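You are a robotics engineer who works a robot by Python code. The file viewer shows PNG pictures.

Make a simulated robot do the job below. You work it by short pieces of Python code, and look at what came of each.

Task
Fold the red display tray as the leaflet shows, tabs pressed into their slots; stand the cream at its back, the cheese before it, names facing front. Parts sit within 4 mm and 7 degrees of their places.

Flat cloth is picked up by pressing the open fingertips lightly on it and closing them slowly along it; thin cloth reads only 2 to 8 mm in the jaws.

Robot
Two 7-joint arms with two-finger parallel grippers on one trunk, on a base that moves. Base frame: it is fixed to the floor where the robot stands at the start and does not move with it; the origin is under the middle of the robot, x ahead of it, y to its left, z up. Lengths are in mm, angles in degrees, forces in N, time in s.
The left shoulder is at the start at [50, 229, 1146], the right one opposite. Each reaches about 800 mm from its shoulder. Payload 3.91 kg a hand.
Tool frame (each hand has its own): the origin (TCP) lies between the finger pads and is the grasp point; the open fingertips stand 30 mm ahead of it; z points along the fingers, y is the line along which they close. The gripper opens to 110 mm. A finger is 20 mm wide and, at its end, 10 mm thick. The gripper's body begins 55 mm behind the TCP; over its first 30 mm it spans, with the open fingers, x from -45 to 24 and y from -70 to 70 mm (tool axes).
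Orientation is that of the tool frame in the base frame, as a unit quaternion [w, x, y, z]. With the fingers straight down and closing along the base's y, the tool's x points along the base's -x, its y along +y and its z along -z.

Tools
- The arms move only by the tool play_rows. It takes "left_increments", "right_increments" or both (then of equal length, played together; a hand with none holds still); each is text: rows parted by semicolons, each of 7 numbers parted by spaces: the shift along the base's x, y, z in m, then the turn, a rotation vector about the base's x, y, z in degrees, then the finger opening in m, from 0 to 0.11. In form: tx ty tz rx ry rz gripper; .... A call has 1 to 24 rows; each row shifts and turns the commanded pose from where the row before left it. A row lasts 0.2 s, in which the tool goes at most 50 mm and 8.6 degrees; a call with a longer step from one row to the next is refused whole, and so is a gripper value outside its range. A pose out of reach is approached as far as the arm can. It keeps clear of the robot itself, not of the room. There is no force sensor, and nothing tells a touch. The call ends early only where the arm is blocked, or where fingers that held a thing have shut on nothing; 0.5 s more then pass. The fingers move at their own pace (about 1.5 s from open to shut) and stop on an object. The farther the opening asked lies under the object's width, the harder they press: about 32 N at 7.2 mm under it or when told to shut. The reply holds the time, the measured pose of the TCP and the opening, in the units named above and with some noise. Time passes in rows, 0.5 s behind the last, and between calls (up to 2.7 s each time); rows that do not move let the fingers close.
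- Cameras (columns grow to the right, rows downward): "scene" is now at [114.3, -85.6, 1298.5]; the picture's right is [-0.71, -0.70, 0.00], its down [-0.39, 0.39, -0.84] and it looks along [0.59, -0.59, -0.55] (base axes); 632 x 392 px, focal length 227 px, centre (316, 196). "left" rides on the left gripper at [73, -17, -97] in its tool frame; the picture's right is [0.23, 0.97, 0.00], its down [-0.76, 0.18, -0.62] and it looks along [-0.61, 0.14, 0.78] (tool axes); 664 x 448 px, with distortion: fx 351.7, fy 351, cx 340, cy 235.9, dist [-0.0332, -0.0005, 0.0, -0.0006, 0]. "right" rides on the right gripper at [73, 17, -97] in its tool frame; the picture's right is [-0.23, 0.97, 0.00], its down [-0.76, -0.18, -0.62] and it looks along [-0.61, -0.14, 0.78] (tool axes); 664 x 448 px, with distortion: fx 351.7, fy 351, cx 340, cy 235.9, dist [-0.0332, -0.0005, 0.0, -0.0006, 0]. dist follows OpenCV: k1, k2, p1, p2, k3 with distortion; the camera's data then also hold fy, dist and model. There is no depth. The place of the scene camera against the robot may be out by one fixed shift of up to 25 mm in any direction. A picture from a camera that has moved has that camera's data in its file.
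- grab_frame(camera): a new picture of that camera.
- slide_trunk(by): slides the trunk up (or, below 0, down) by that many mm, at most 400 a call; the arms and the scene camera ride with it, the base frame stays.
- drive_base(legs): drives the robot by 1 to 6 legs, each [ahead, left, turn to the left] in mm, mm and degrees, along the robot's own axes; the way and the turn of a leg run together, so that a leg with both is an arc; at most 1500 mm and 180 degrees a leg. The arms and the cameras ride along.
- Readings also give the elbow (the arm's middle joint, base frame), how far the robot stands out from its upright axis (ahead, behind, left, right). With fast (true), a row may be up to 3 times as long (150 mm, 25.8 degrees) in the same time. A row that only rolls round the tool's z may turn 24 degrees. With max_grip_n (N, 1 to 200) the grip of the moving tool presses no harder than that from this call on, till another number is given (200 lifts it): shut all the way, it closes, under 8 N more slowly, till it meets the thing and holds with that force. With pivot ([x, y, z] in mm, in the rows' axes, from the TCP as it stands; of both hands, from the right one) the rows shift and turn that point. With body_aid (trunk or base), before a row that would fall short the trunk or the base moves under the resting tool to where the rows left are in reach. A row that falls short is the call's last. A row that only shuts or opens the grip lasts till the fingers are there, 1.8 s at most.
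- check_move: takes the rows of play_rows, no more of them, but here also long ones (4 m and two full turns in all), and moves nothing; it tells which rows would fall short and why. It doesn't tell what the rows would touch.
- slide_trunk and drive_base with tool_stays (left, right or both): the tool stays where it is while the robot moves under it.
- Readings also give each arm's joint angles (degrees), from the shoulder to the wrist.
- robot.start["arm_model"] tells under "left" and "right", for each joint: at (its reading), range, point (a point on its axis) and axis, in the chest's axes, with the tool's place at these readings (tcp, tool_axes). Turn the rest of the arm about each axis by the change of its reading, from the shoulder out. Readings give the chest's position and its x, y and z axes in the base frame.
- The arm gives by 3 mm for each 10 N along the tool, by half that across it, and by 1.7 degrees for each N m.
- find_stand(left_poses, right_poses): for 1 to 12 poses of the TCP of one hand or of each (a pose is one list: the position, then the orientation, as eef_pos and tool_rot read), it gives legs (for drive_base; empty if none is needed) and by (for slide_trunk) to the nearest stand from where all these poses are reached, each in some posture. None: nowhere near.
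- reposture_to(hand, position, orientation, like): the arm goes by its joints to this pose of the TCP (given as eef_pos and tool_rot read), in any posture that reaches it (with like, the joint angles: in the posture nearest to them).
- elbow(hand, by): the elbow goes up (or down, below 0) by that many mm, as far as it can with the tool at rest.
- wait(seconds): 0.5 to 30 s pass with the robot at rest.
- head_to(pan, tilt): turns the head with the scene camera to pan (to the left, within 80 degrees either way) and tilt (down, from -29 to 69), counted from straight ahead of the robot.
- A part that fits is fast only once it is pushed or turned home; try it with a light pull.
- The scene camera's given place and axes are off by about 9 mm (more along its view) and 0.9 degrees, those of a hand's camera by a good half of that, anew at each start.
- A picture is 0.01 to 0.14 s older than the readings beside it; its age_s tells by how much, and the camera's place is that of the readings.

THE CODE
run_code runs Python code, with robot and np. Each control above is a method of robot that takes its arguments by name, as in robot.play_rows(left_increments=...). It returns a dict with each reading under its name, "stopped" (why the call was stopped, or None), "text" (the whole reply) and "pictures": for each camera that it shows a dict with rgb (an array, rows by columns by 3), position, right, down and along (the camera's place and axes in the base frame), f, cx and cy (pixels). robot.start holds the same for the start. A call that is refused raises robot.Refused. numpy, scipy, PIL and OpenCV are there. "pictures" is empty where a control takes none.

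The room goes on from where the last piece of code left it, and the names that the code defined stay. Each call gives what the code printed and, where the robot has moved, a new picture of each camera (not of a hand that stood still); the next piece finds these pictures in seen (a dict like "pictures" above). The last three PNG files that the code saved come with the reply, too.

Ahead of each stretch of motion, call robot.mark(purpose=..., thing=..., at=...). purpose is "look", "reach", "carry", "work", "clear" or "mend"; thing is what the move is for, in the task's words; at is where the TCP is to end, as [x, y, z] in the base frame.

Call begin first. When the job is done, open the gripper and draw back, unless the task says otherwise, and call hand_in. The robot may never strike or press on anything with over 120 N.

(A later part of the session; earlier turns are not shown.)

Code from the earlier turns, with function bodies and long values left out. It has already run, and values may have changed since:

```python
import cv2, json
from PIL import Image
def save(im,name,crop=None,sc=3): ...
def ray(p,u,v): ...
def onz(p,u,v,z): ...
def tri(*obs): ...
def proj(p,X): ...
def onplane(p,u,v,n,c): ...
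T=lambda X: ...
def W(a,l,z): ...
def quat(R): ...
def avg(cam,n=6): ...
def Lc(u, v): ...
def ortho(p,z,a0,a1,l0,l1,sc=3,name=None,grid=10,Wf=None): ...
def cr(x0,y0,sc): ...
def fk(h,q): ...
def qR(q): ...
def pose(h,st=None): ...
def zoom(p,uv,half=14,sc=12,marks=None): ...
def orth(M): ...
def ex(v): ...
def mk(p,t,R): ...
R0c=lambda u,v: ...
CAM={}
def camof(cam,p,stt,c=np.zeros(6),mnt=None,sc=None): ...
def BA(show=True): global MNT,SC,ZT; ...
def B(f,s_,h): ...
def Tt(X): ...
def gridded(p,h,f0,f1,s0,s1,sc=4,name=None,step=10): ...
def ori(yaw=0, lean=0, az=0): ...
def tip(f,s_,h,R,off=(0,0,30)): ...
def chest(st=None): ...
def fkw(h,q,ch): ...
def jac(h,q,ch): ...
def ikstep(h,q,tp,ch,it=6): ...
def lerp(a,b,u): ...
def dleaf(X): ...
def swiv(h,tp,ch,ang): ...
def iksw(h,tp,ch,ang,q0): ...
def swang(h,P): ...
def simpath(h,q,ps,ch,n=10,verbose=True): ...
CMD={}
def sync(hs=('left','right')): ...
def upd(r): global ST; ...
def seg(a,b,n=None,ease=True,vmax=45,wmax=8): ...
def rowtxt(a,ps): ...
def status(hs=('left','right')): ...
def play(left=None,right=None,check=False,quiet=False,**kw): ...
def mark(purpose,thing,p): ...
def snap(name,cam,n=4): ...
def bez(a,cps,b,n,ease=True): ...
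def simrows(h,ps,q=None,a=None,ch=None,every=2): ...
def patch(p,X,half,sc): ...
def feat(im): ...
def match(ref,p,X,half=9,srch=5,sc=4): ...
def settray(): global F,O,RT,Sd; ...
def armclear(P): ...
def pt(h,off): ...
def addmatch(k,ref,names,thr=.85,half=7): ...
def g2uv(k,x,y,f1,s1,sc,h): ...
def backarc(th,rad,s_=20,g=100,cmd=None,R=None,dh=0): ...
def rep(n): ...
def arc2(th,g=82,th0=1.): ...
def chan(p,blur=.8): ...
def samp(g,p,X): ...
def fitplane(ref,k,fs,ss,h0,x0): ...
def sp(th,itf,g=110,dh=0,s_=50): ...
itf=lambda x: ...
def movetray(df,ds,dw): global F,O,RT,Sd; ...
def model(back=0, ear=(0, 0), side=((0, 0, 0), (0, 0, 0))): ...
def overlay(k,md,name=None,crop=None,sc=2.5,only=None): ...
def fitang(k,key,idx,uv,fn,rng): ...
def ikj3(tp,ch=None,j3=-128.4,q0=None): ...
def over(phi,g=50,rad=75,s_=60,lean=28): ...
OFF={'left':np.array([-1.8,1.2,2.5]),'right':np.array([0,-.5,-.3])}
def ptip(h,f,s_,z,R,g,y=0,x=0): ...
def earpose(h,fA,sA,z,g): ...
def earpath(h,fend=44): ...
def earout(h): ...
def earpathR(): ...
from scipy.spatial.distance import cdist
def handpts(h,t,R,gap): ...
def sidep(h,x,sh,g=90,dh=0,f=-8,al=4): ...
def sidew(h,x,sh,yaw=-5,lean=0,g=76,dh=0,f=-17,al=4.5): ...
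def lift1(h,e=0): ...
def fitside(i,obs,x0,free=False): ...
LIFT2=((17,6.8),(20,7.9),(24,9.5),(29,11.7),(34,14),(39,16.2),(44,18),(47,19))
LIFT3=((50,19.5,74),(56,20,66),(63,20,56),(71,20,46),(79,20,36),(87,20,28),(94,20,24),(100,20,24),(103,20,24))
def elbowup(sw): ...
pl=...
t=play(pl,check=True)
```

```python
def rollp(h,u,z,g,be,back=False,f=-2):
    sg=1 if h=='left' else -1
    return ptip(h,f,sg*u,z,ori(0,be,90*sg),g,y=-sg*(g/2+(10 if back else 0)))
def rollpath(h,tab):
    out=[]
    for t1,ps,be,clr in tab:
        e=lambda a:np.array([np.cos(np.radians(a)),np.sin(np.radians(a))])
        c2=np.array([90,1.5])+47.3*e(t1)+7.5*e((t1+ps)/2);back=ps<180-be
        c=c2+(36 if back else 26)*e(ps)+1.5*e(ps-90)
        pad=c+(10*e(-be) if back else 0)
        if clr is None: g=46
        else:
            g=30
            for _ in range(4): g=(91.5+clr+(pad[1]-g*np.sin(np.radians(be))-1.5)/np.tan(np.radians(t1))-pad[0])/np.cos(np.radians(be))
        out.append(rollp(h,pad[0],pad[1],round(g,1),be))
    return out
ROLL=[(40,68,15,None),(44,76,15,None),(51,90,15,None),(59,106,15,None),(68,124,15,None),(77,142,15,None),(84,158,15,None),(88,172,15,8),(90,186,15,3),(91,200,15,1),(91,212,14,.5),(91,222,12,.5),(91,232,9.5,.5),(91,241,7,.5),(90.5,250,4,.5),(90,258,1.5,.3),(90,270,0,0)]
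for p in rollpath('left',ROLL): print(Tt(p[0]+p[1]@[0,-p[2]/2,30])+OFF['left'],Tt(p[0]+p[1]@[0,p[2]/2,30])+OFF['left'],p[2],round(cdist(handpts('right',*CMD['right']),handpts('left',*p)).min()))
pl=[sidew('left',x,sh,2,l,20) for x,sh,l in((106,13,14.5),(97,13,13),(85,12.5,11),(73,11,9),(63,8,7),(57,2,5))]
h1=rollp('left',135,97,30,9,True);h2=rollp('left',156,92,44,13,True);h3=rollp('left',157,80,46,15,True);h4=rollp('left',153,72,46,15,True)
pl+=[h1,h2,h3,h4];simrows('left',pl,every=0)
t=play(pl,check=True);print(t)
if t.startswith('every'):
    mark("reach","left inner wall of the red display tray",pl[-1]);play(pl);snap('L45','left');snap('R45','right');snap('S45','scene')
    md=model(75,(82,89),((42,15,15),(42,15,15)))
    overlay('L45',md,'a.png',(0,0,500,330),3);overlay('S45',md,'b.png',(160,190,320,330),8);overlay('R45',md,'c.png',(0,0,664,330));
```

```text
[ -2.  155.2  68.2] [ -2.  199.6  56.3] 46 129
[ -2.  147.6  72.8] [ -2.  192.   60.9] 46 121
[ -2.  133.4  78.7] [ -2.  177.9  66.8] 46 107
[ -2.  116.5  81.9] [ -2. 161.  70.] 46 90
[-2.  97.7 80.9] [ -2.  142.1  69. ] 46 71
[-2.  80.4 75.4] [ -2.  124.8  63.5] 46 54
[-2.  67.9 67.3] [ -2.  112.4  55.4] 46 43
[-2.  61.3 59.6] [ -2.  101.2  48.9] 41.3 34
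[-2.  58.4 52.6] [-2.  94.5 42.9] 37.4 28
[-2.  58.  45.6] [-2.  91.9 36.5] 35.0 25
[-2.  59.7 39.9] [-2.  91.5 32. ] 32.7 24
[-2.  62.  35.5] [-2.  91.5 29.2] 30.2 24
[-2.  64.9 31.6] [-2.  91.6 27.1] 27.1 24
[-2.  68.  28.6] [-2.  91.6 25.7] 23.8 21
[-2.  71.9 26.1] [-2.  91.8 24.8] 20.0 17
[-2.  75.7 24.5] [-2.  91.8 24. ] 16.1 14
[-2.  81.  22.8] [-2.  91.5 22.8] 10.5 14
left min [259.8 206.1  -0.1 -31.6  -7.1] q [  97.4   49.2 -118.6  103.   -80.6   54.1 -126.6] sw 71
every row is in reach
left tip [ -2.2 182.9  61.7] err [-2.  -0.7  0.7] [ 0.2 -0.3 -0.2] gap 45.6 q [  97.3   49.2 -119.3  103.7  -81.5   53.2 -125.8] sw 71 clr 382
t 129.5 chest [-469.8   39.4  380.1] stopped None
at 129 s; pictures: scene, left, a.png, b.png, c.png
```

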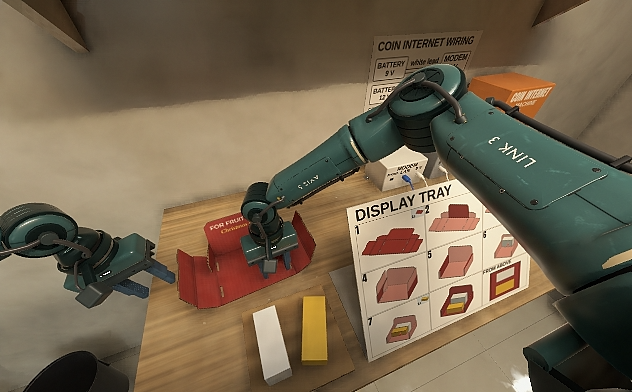

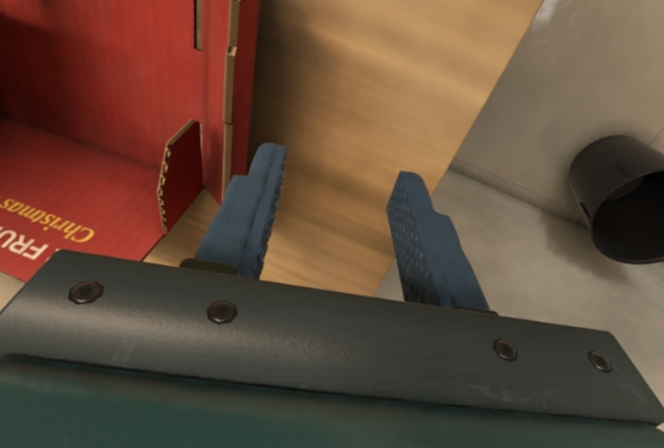

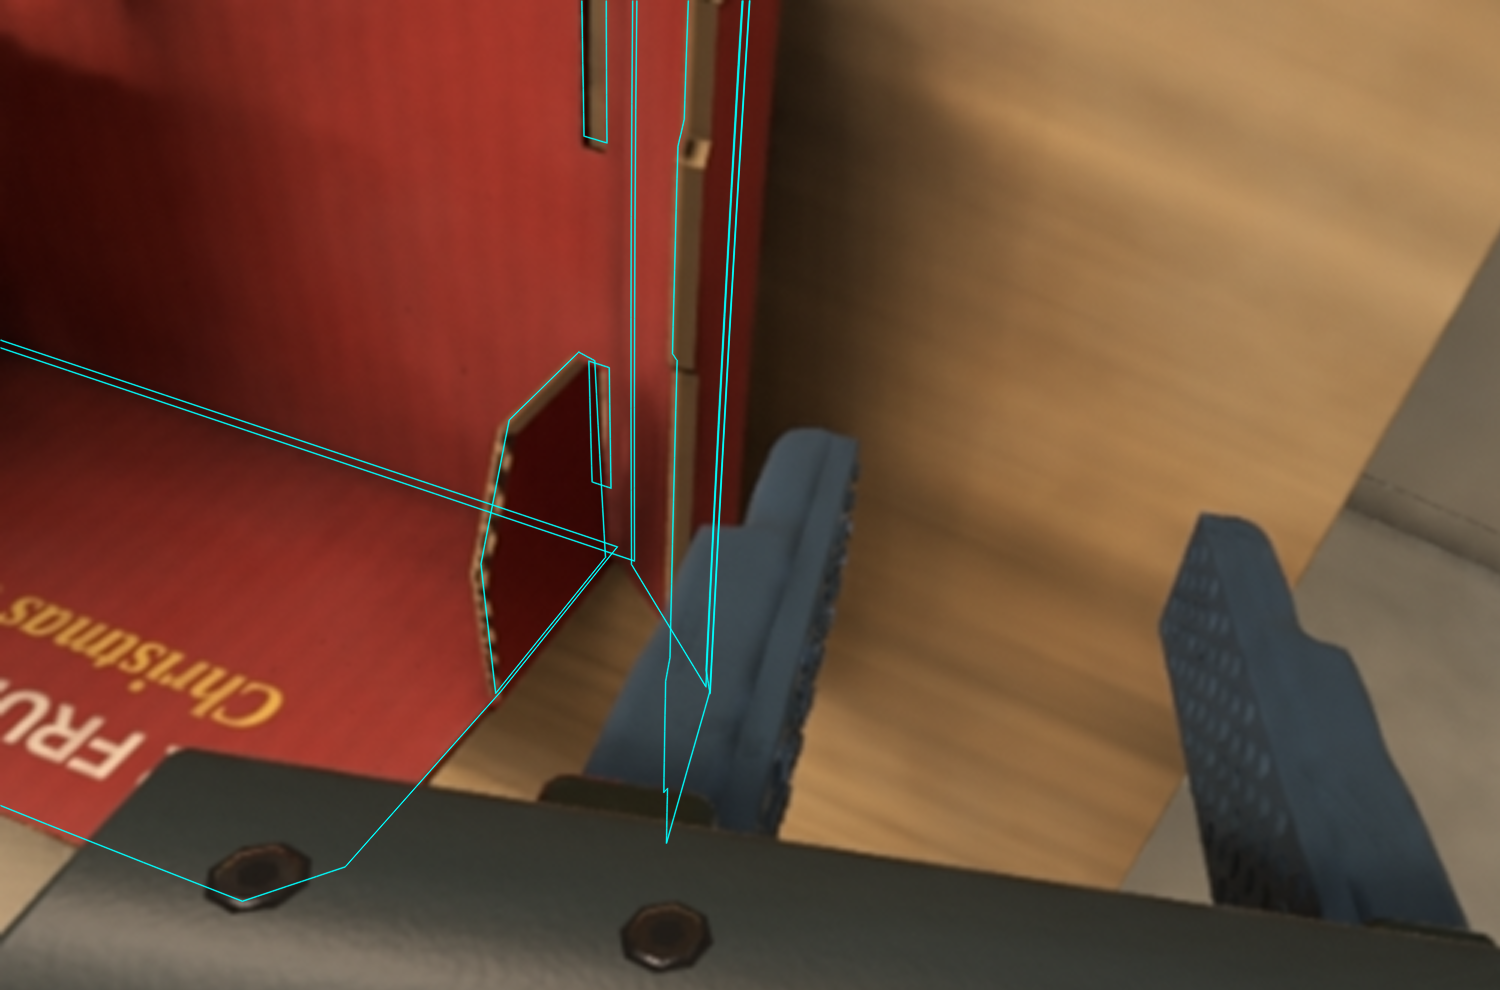

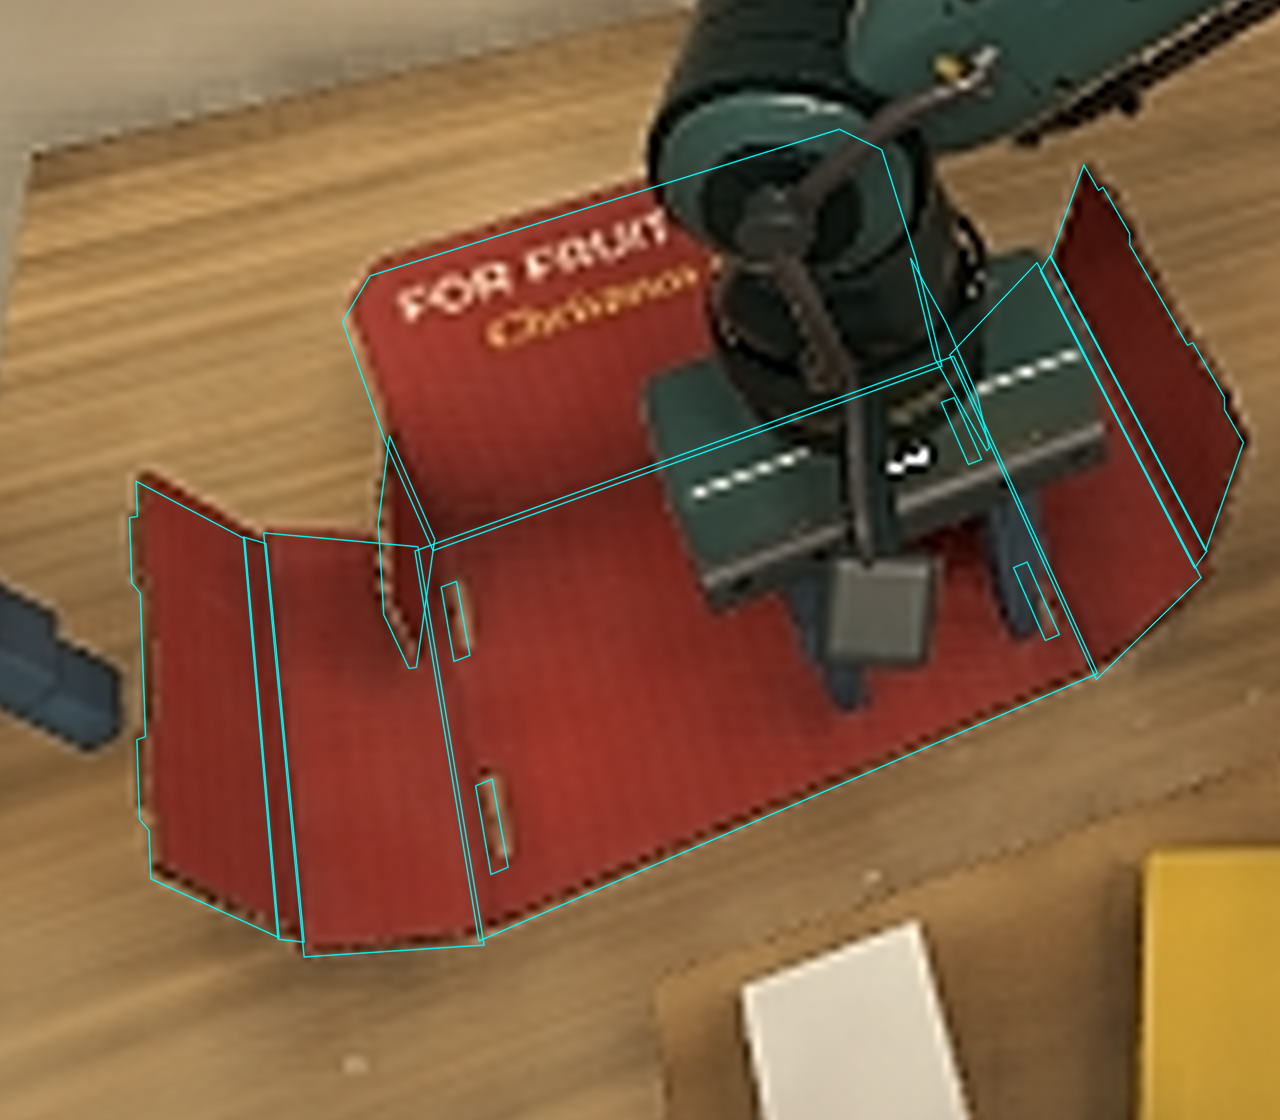

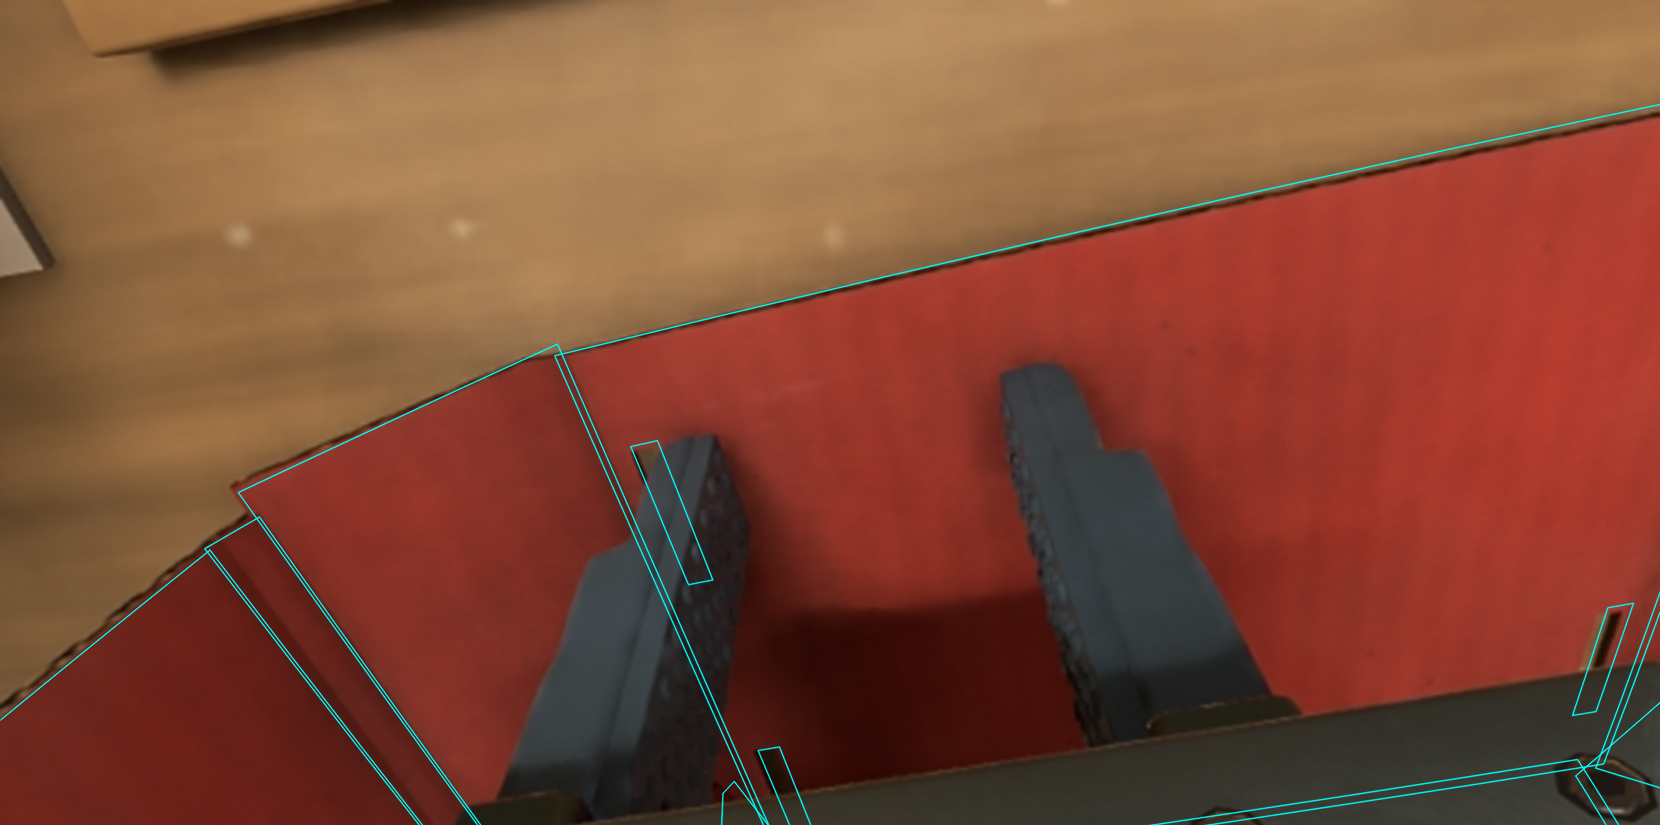

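```python
movetray(1,-.6,-.4)
rp=rollpath('left',ROLL)[1:]
t=play(rp,check=True);print(t)
mark("work","left inner wall of the red display tray",rp[-1]);play(rp[:9]);snap('L46','left');snap('R46','right');snap('S46','scene')
md=model(80,(90,89),((90,55,55),(42,15,15)))
overlay('L46',md,'a.png',(50,0,550,330),3);overlay('S46',md,'b.png',(160,190,320,330),8);
```

```text
every row is in reach
left tip [-2.5 70.  46.9] err [-2.3 -3.8  8.4] [-0.8 -0.3 -0.1] gap 35.4 q [  93.7   31.  -117.1   96.9  -83.    49.8 -113.6] sw 70 clr 280
t 131.5 chest [-471.6   35.8  377.2] stopped None
at 132 s; pictures: scene, left, a.png, b.png
```

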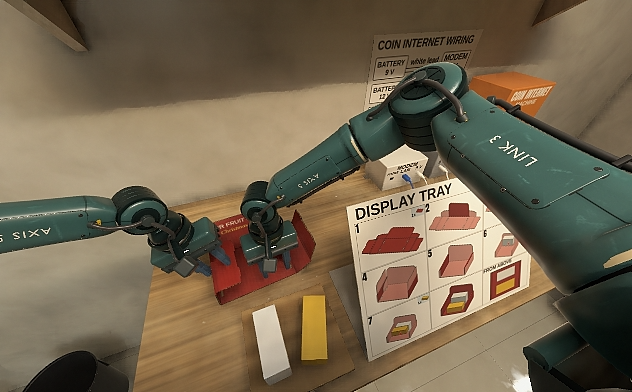

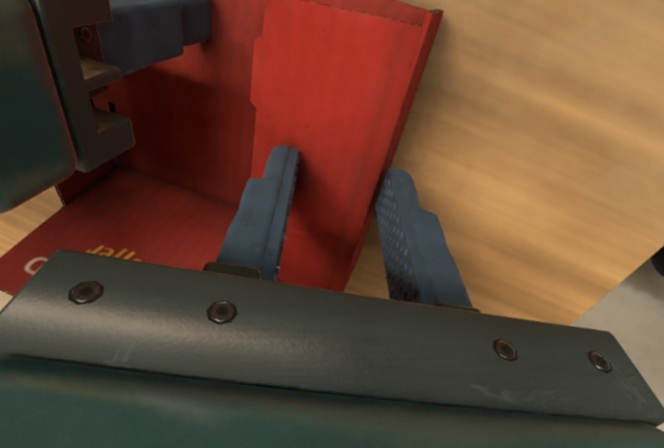

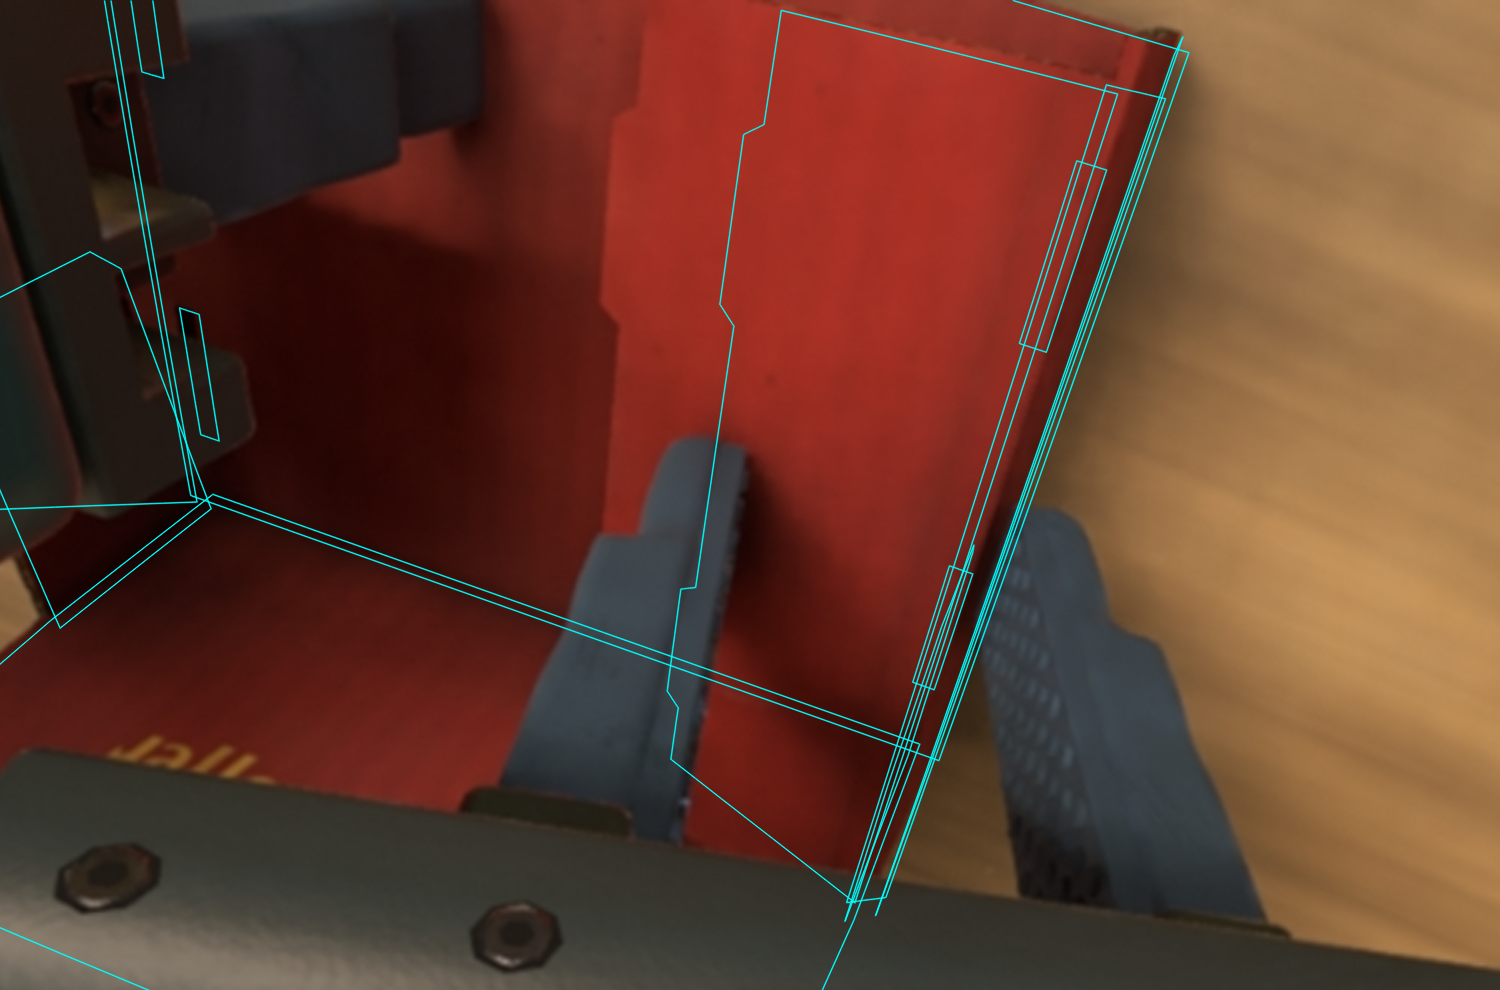

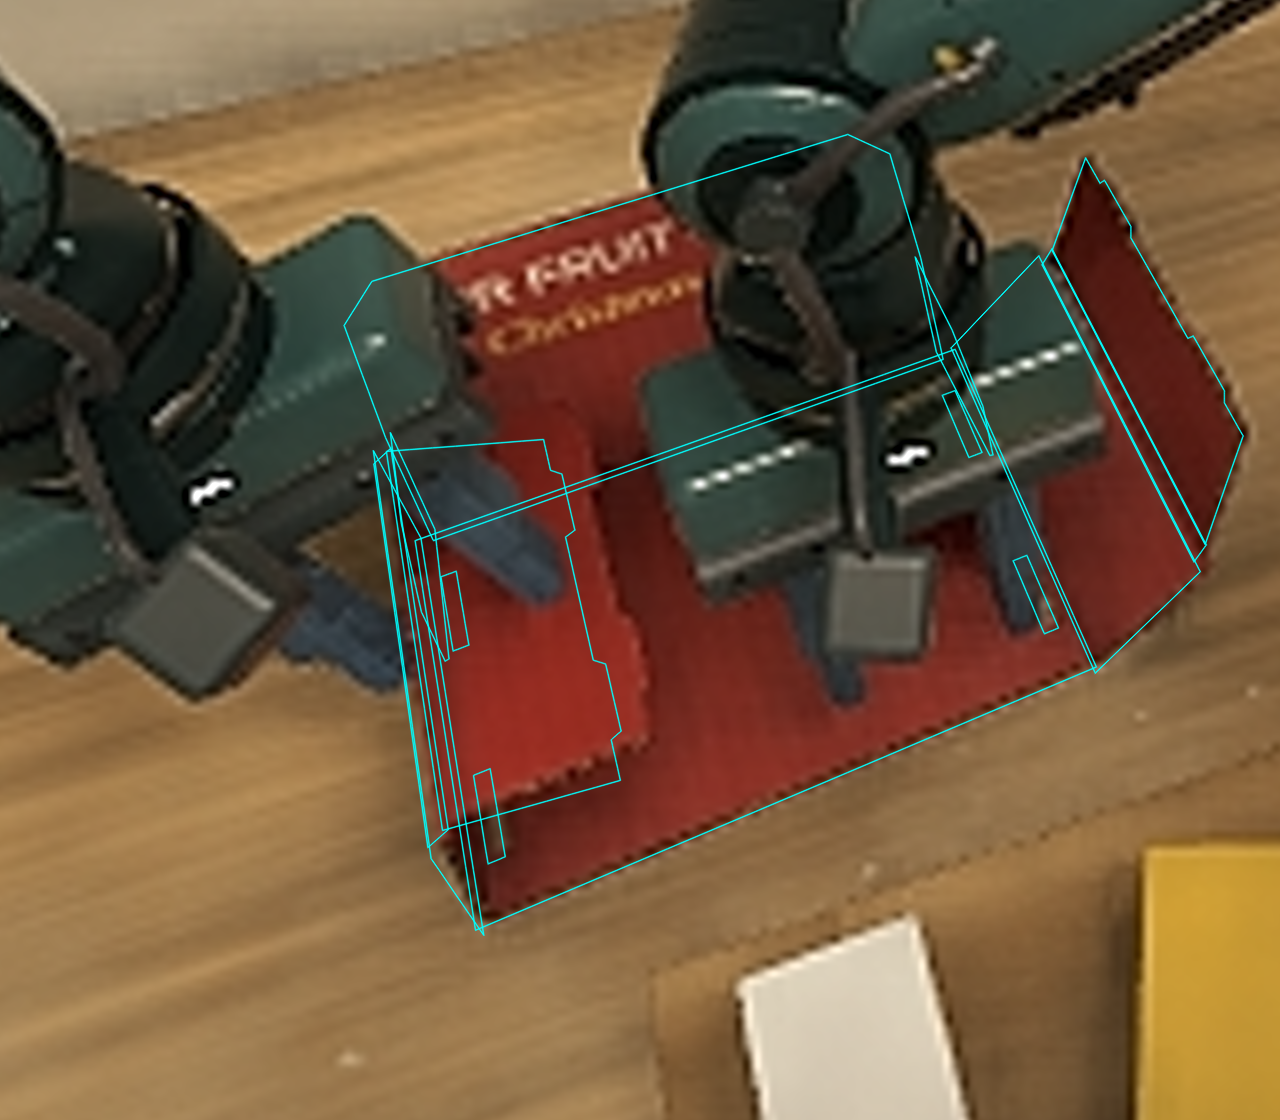

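```python
import inspect
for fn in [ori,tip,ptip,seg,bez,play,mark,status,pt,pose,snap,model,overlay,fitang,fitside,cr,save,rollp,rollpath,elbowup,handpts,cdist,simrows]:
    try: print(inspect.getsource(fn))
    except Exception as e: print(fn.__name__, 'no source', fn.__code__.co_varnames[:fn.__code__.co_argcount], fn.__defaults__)
print(ROLL)
status()
```

```text
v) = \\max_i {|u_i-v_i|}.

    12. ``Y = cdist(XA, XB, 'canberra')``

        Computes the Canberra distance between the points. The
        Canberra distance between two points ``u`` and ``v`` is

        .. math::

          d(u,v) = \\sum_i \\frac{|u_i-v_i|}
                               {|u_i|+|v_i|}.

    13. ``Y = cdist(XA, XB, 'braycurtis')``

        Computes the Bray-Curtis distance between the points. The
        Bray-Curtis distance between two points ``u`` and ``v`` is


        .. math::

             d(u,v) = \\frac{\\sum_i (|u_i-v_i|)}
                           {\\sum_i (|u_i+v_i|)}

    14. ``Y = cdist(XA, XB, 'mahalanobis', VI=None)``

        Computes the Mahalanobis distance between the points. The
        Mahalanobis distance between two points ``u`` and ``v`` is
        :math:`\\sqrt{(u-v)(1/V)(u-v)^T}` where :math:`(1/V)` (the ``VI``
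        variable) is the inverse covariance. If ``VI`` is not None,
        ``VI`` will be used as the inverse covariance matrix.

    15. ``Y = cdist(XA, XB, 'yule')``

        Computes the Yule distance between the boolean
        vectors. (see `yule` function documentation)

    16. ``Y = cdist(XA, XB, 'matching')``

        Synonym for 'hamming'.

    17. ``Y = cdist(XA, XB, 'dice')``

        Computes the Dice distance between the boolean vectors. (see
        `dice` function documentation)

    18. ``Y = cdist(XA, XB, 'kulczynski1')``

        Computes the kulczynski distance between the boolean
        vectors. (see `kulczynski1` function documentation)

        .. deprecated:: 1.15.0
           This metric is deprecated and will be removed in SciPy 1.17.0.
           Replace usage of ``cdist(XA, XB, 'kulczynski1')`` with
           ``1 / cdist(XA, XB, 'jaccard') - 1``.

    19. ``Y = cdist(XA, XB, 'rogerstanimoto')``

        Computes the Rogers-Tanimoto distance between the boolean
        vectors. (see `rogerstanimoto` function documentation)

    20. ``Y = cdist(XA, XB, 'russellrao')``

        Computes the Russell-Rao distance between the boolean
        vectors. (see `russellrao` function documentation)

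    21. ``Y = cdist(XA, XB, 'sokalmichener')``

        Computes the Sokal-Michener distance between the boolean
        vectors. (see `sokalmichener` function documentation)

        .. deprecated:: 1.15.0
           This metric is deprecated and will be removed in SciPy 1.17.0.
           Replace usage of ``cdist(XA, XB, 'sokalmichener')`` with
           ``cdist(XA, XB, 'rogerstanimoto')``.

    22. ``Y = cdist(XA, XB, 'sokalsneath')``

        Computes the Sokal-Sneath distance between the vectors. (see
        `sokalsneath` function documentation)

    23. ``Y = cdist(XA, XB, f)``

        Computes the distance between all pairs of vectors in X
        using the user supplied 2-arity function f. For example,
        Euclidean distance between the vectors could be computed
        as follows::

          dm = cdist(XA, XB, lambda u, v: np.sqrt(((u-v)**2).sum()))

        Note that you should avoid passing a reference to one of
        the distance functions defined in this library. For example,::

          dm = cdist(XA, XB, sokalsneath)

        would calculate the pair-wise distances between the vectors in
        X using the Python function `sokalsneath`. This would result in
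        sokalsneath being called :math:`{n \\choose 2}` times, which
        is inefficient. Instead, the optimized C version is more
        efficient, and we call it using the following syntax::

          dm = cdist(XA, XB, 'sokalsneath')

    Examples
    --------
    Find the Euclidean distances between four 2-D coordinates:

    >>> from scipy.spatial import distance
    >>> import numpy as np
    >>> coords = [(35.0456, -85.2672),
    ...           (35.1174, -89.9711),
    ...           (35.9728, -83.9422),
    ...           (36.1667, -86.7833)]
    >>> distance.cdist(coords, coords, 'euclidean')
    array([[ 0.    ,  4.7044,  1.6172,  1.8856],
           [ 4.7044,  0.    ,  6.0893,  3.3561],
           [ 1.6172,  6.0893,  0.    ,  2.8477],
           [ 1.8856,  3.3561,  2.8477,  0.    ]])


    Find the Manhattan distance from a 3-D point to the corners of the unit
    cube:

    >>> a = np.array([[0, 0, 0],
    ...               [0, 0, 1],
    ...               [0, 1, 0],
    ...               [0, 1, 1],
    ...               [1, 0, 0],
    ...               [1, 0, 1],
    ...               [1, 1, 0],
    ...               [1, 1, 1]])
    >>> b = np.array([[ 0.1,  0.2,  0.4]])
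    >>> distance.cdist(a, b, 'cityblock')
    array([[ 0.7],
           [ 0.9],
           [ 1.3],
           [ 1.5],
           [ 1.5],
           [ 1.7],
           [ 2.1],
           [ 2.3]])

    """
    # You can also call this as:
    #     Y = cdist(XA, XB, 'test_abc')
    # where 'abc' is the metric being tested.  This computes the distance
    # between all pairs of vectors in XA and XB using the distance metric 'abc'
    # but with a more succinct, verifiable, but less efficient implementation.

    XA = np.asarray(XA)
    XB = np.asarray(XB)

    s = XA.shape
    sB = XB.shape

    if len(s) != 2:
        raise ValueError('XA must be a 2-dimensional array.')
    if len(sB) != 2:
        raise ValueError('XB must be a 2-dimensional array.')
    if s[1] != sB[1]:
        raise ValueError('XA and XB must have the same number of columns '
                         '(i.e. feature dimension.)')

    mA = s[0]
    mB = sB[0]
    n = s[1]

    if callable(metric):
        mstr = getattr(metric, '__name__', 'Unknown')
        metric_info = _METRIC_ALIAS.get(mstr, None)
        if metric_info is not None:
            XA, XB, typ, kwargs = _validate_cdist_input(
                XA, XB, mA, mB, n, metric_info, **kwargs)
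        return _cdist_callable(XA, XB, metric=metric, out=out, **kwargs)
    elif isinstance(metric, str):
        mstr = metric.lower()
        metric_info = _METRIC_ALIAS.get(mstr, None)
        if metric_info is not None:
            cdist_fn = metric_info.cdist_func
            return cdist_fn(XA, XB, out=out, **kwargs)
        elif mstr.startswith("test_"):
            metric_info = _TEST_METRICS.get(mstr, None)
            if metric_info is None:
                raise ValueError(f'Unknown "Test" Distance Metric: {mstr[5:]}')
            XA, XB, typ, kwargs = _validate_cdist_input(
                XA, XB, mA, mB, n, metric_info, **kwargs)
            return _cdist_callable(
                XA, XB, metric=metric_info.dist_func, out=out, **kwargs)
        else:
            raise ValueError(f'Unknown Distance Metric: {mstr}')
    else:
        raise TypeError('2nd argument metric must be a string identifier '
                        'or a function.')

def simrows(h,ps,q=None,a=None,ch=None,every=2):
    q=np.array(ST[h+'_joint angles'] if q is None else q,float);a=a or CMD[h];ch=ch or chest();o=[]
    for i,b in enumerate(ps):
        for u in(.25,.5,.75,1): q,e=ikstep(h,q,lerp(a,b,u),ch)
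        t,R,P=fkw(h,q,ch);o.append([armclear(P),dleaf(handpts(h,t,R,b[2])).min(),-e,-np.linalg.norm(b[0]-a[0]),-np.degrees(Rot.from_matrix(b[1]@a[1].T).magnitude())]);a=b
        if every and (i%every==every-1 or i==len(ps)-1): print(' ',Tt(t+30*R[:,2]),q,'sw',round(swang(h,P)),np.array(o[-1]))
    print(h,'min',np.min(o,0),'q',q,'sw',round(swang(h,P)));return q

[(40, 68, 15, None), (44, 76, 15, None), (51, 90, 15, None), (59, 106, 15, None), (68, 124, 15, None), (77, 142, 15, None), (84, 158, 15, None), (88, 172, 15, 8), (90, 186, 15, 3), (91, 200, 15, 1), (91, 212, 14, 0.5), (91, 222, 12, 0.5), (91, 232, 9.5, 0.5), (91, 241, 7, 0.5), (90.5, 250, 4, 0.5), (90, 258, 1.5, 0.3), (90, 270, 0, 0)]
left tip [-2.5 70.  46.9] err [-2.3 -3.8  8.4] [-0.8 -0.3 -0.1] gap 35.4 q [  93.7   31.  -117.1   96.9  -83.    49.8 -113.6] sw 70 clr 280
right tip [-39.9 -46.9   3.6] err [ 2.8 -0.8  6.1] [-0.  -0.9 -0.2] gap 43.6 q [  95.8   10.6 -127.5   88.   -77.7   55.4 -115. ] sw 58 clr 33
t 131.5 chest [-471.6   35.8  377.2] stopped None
at 132 s; pictures: none, as the robot has not moved
```

```python
for n,c in (('L47','left'),('R47','right'),('S47','scene')): snap(n,c)
save(CAM['L47']['rgb'],'a.png',None,2);save(CAM['R47']['rgb'],'b.png',None,2);save(CAM['S47']['rgb'],'c.png',None,2)
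```

```text
at 132 s; pictures: a.png, b.png, c.png
```

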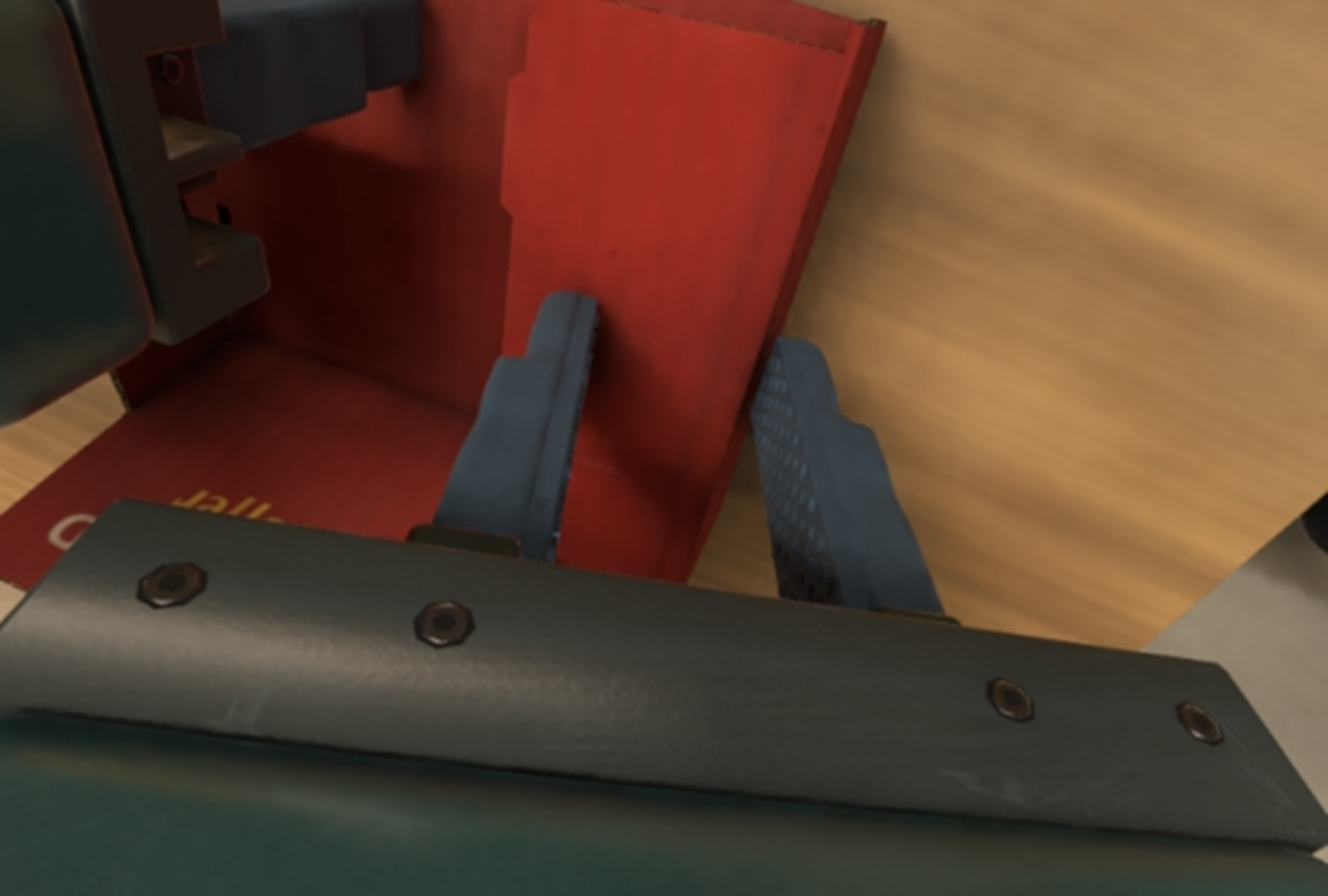

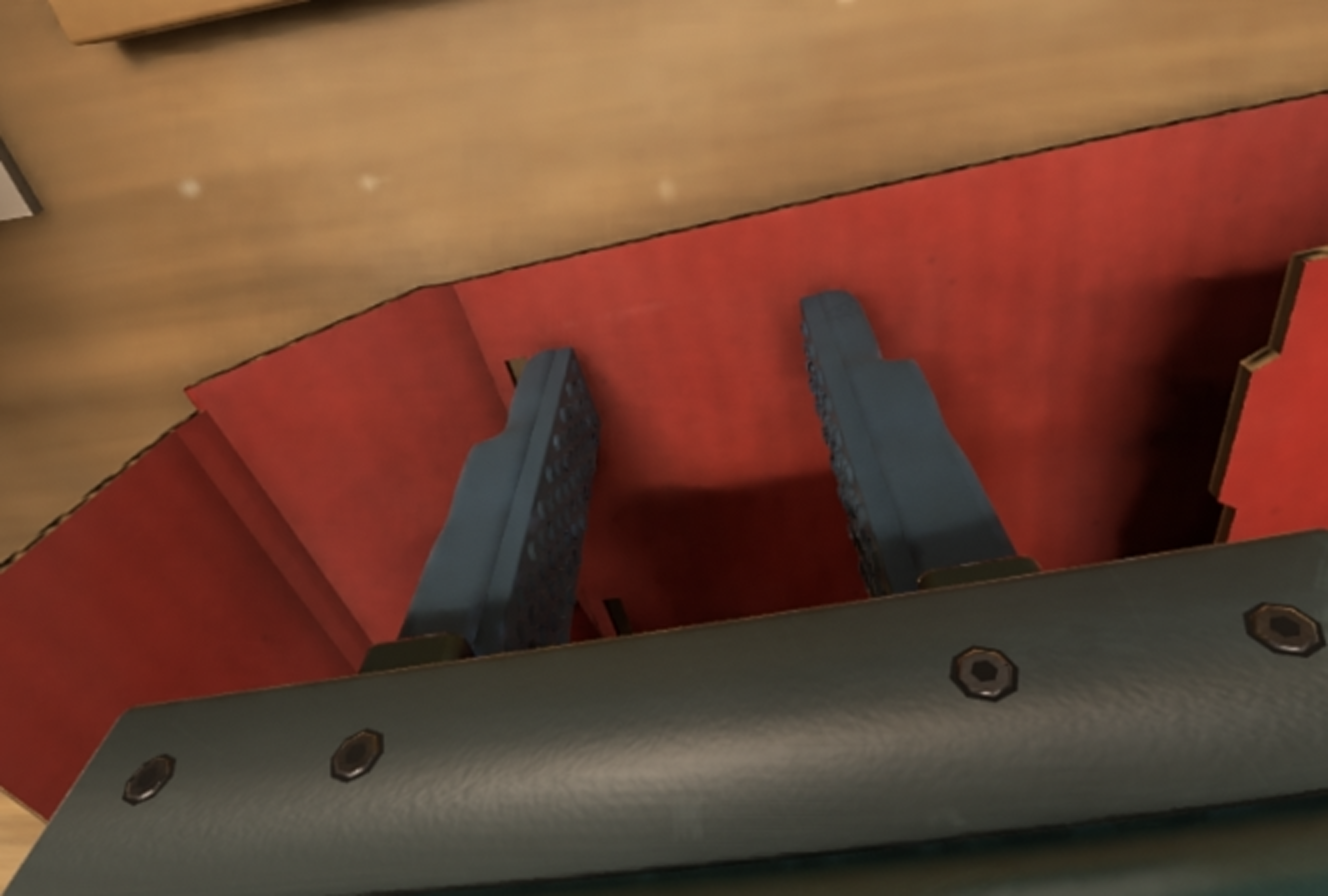

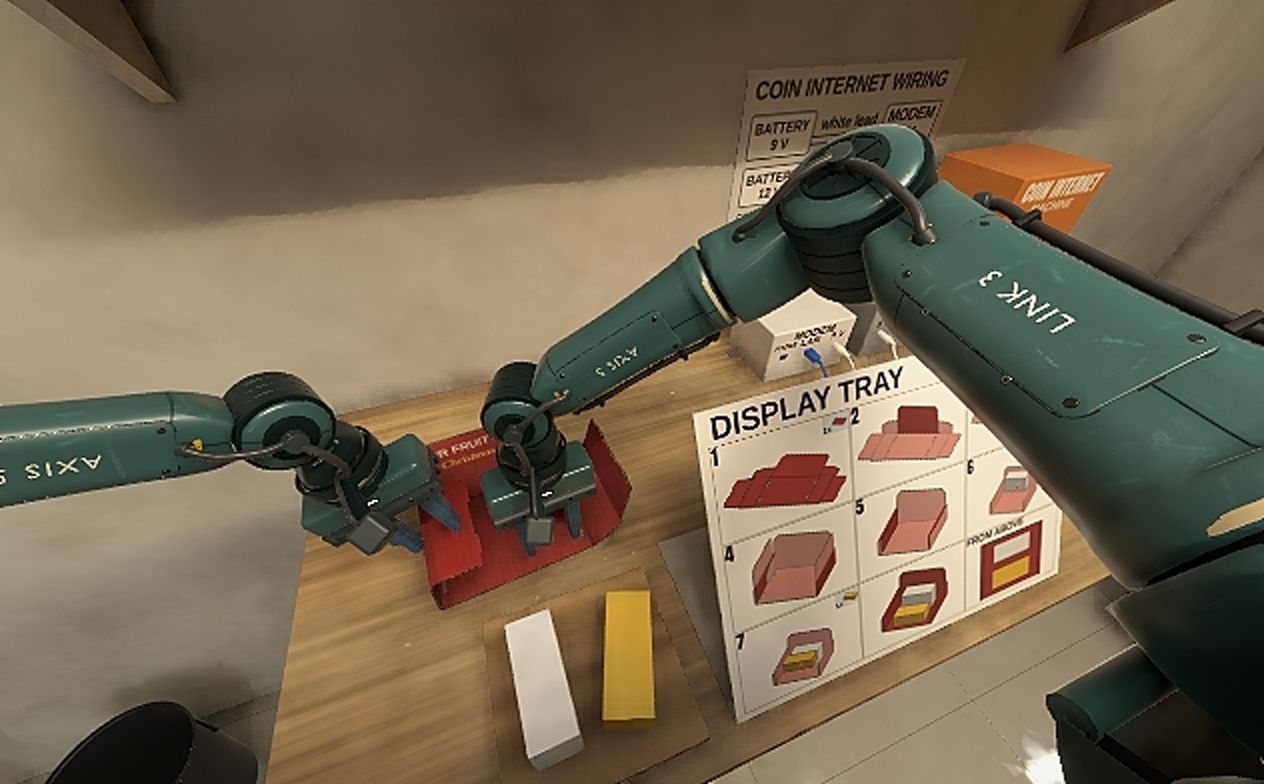

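```python
md=model(80,(86,89),((93,45,45),(42,15,15)))
overlay('L47',md,'a.png',(200,0,500,310),4,only=('side0','ear0','base'))
overlay('R47',md,'b.png',(500,30,664,290),4,only=('side0','base'))
a=overlay('S47',md,None,(185,215,275,315),8,only=('side0','base','back'))
b=cv2.resize(CAM['S47']['rgb'][215:315,185:275],None,fx=8,fy=8,interpolation=cv2.INTER_CUBIC)
Image.fromarray(np.hstack([a,b])).save('c.png')
for p in rp: print(Tt(p[0]+p[1]@[0,0,30]),p[2])
```

```text
[ -0.2 168.6  64.4] 46
[ -0.2 154.4  70.3] 46
[ -0.2 137.5  73.5] 46
[ -0.2 118.7  72.5] 46
[ -0.2 101.4  67. ] 46
[-0.2 88.9 58.8] 46
[-0.2 80.  51.8] 41.3
[-0.2 75.3 45.3] 37.4
[-0.2 73.8 38.5] 35.0
[-0.2 74.4 33.4] 32.7
[-0.2 75.5 29.9] 30.2
[-0.2 77.  26.9] 27.1
[-0.2 78.6 24.6] 23.8
[-0.2 80.7 23. ] 20.0
[-0.2 82.5 21.8] 16.1
[-0.2 85.  20.3] 10.5
at 132 s; pictures: a.png, b.png, c.png
```

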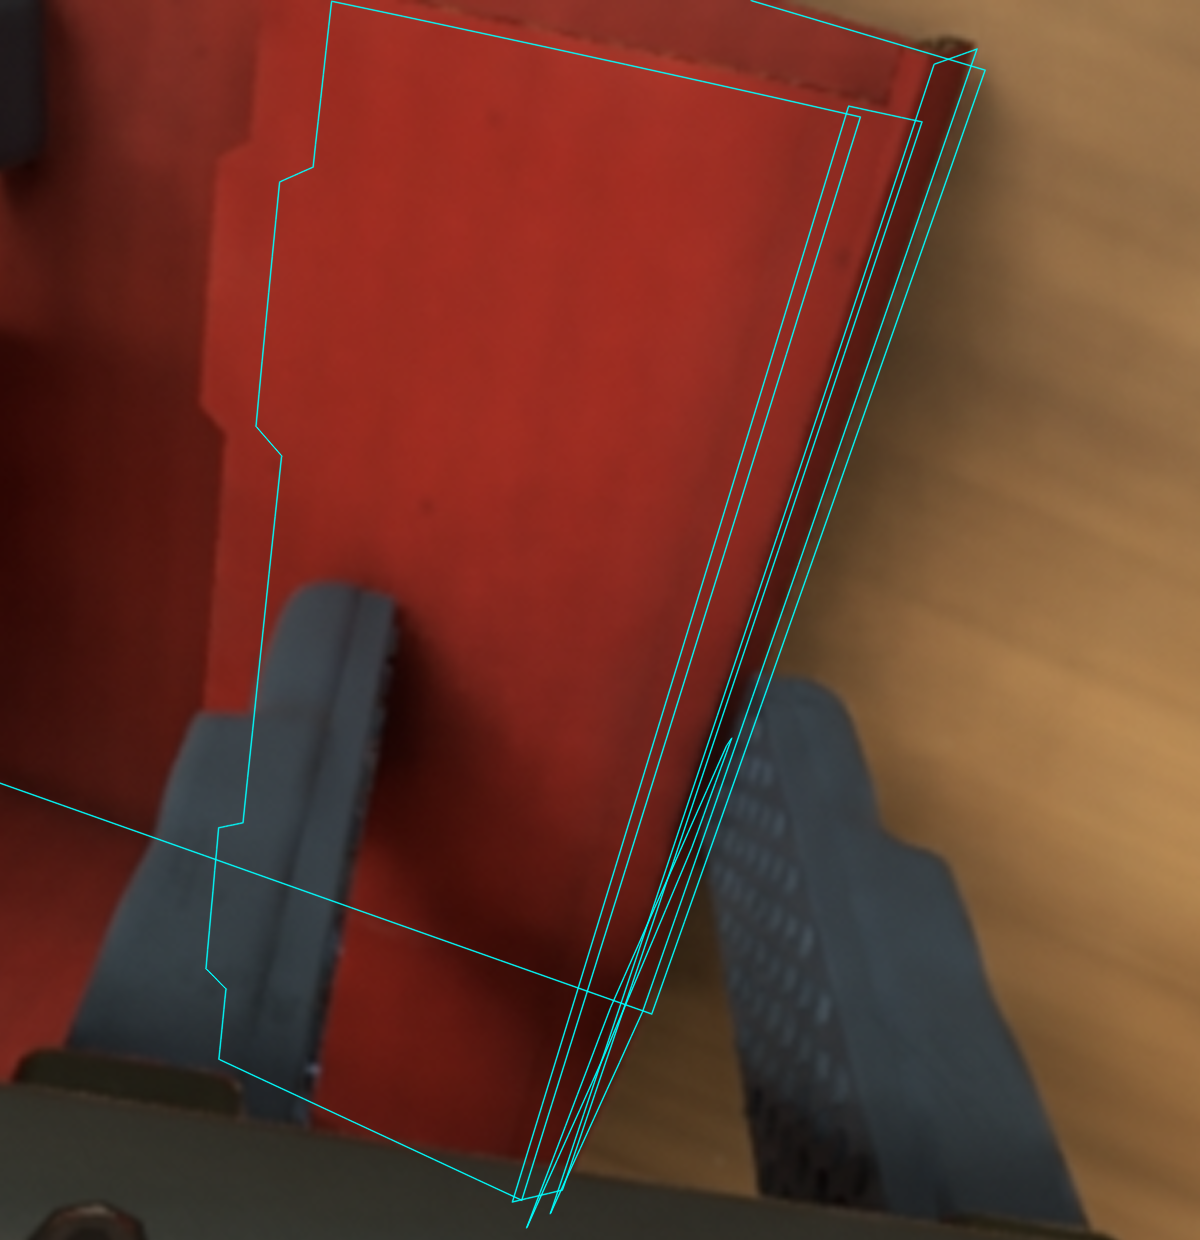

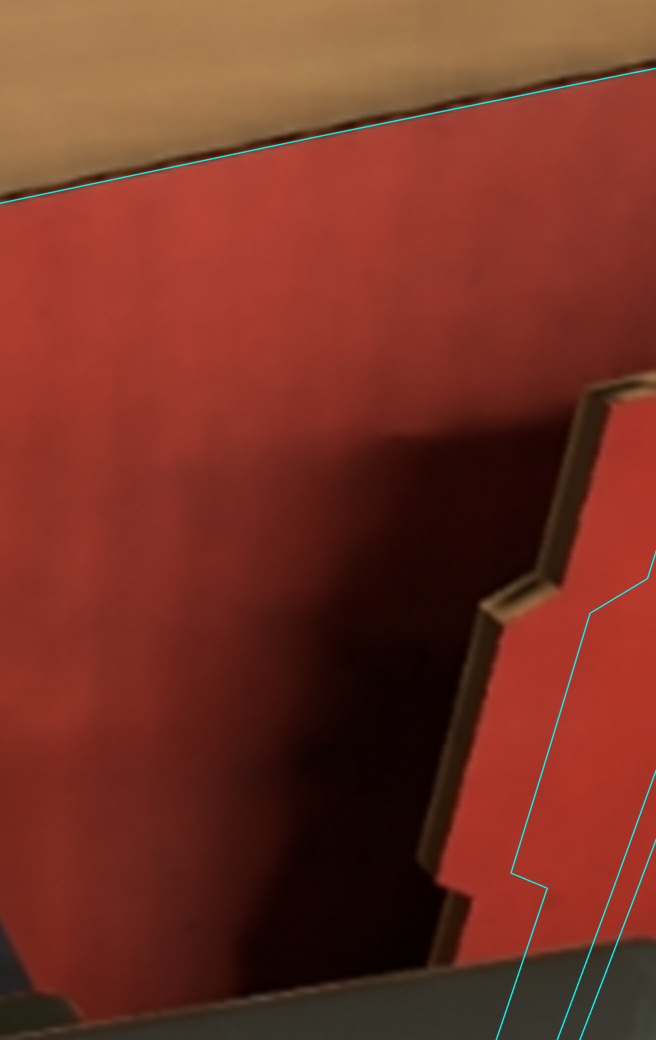

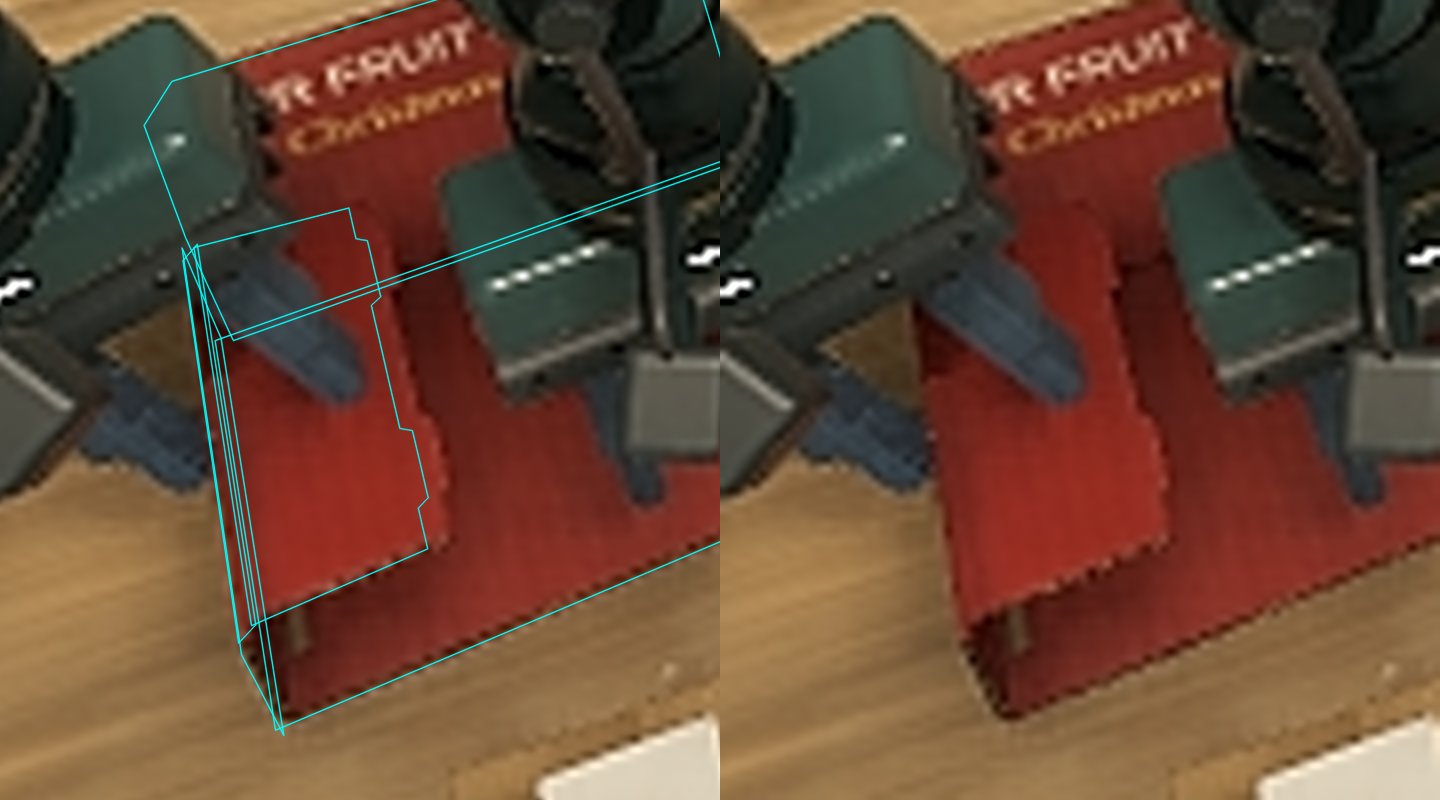

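```python
cl=cr(200,0,4);c2=cr(500,30,4);cs=cr(185,215,8)
for a,b in (((218,160),(502,624)),((201,405),(437,882)),((249,141),(562,588)),((224,435),(471,897))):
    X,e=tri((CAM['L47'],*cl(*a)),(CAM['R47'],*c2(*b)));print(Tt(X),e)
X,e=tri((CAM['L47'],*cl(886,103)),(CAM['S47'],*cs(250,628)));print('strip corner',Tt(X),e)
X,e=tri((CAM['L47'],*cl(928,52)),(CAM['S47'],*cs(238,648)));print('outer top corner',Tt(X),e)
X,e=tri((CAM['L47'],*cl(974,44)),(CAM['S47'],*cs(282,718)));print('outer bottom corner',Tt(X),e)
print(Tt(CAM['L47']['position']),Tt(CAM['S47']['position']))
def enh(k,crop,sc,name,g=.55):
    a=CAM[k]['rgb'][crop[1]:crop[3],crop[0]:crop[2]].astype(float)/255
    a=(255*np.clip(a,0,1)**g).astype(np.uint8);save(a,name,None,sc)
enh('S47',(200,270,250,315),20,'a.png');enh('L47',(380,0,460,70),12,'b.png',.7)
```

```text
[-46.3  29.1  49.9] [0.1, 0.1]
[-24.5  29.2  50.1] [0.1, 0.1]
[-48.6  32.   50.4] [0.1, 0.1]
[-22.4  32.   50.3] [0.1, 0.1]
strip corner [-64.5  83.   51.9] [0.7, 0.7]
outer top corner [-68.8  85.5  53.1] [0.0, 0.0]
outer bottom corner [-68.2  87.3   9.7] [0.9, 0.9]
[-74.5  89.4 177.4] [-337.2  -10.5  509.5]
at 132 s; pictures: a.png, b.png
```

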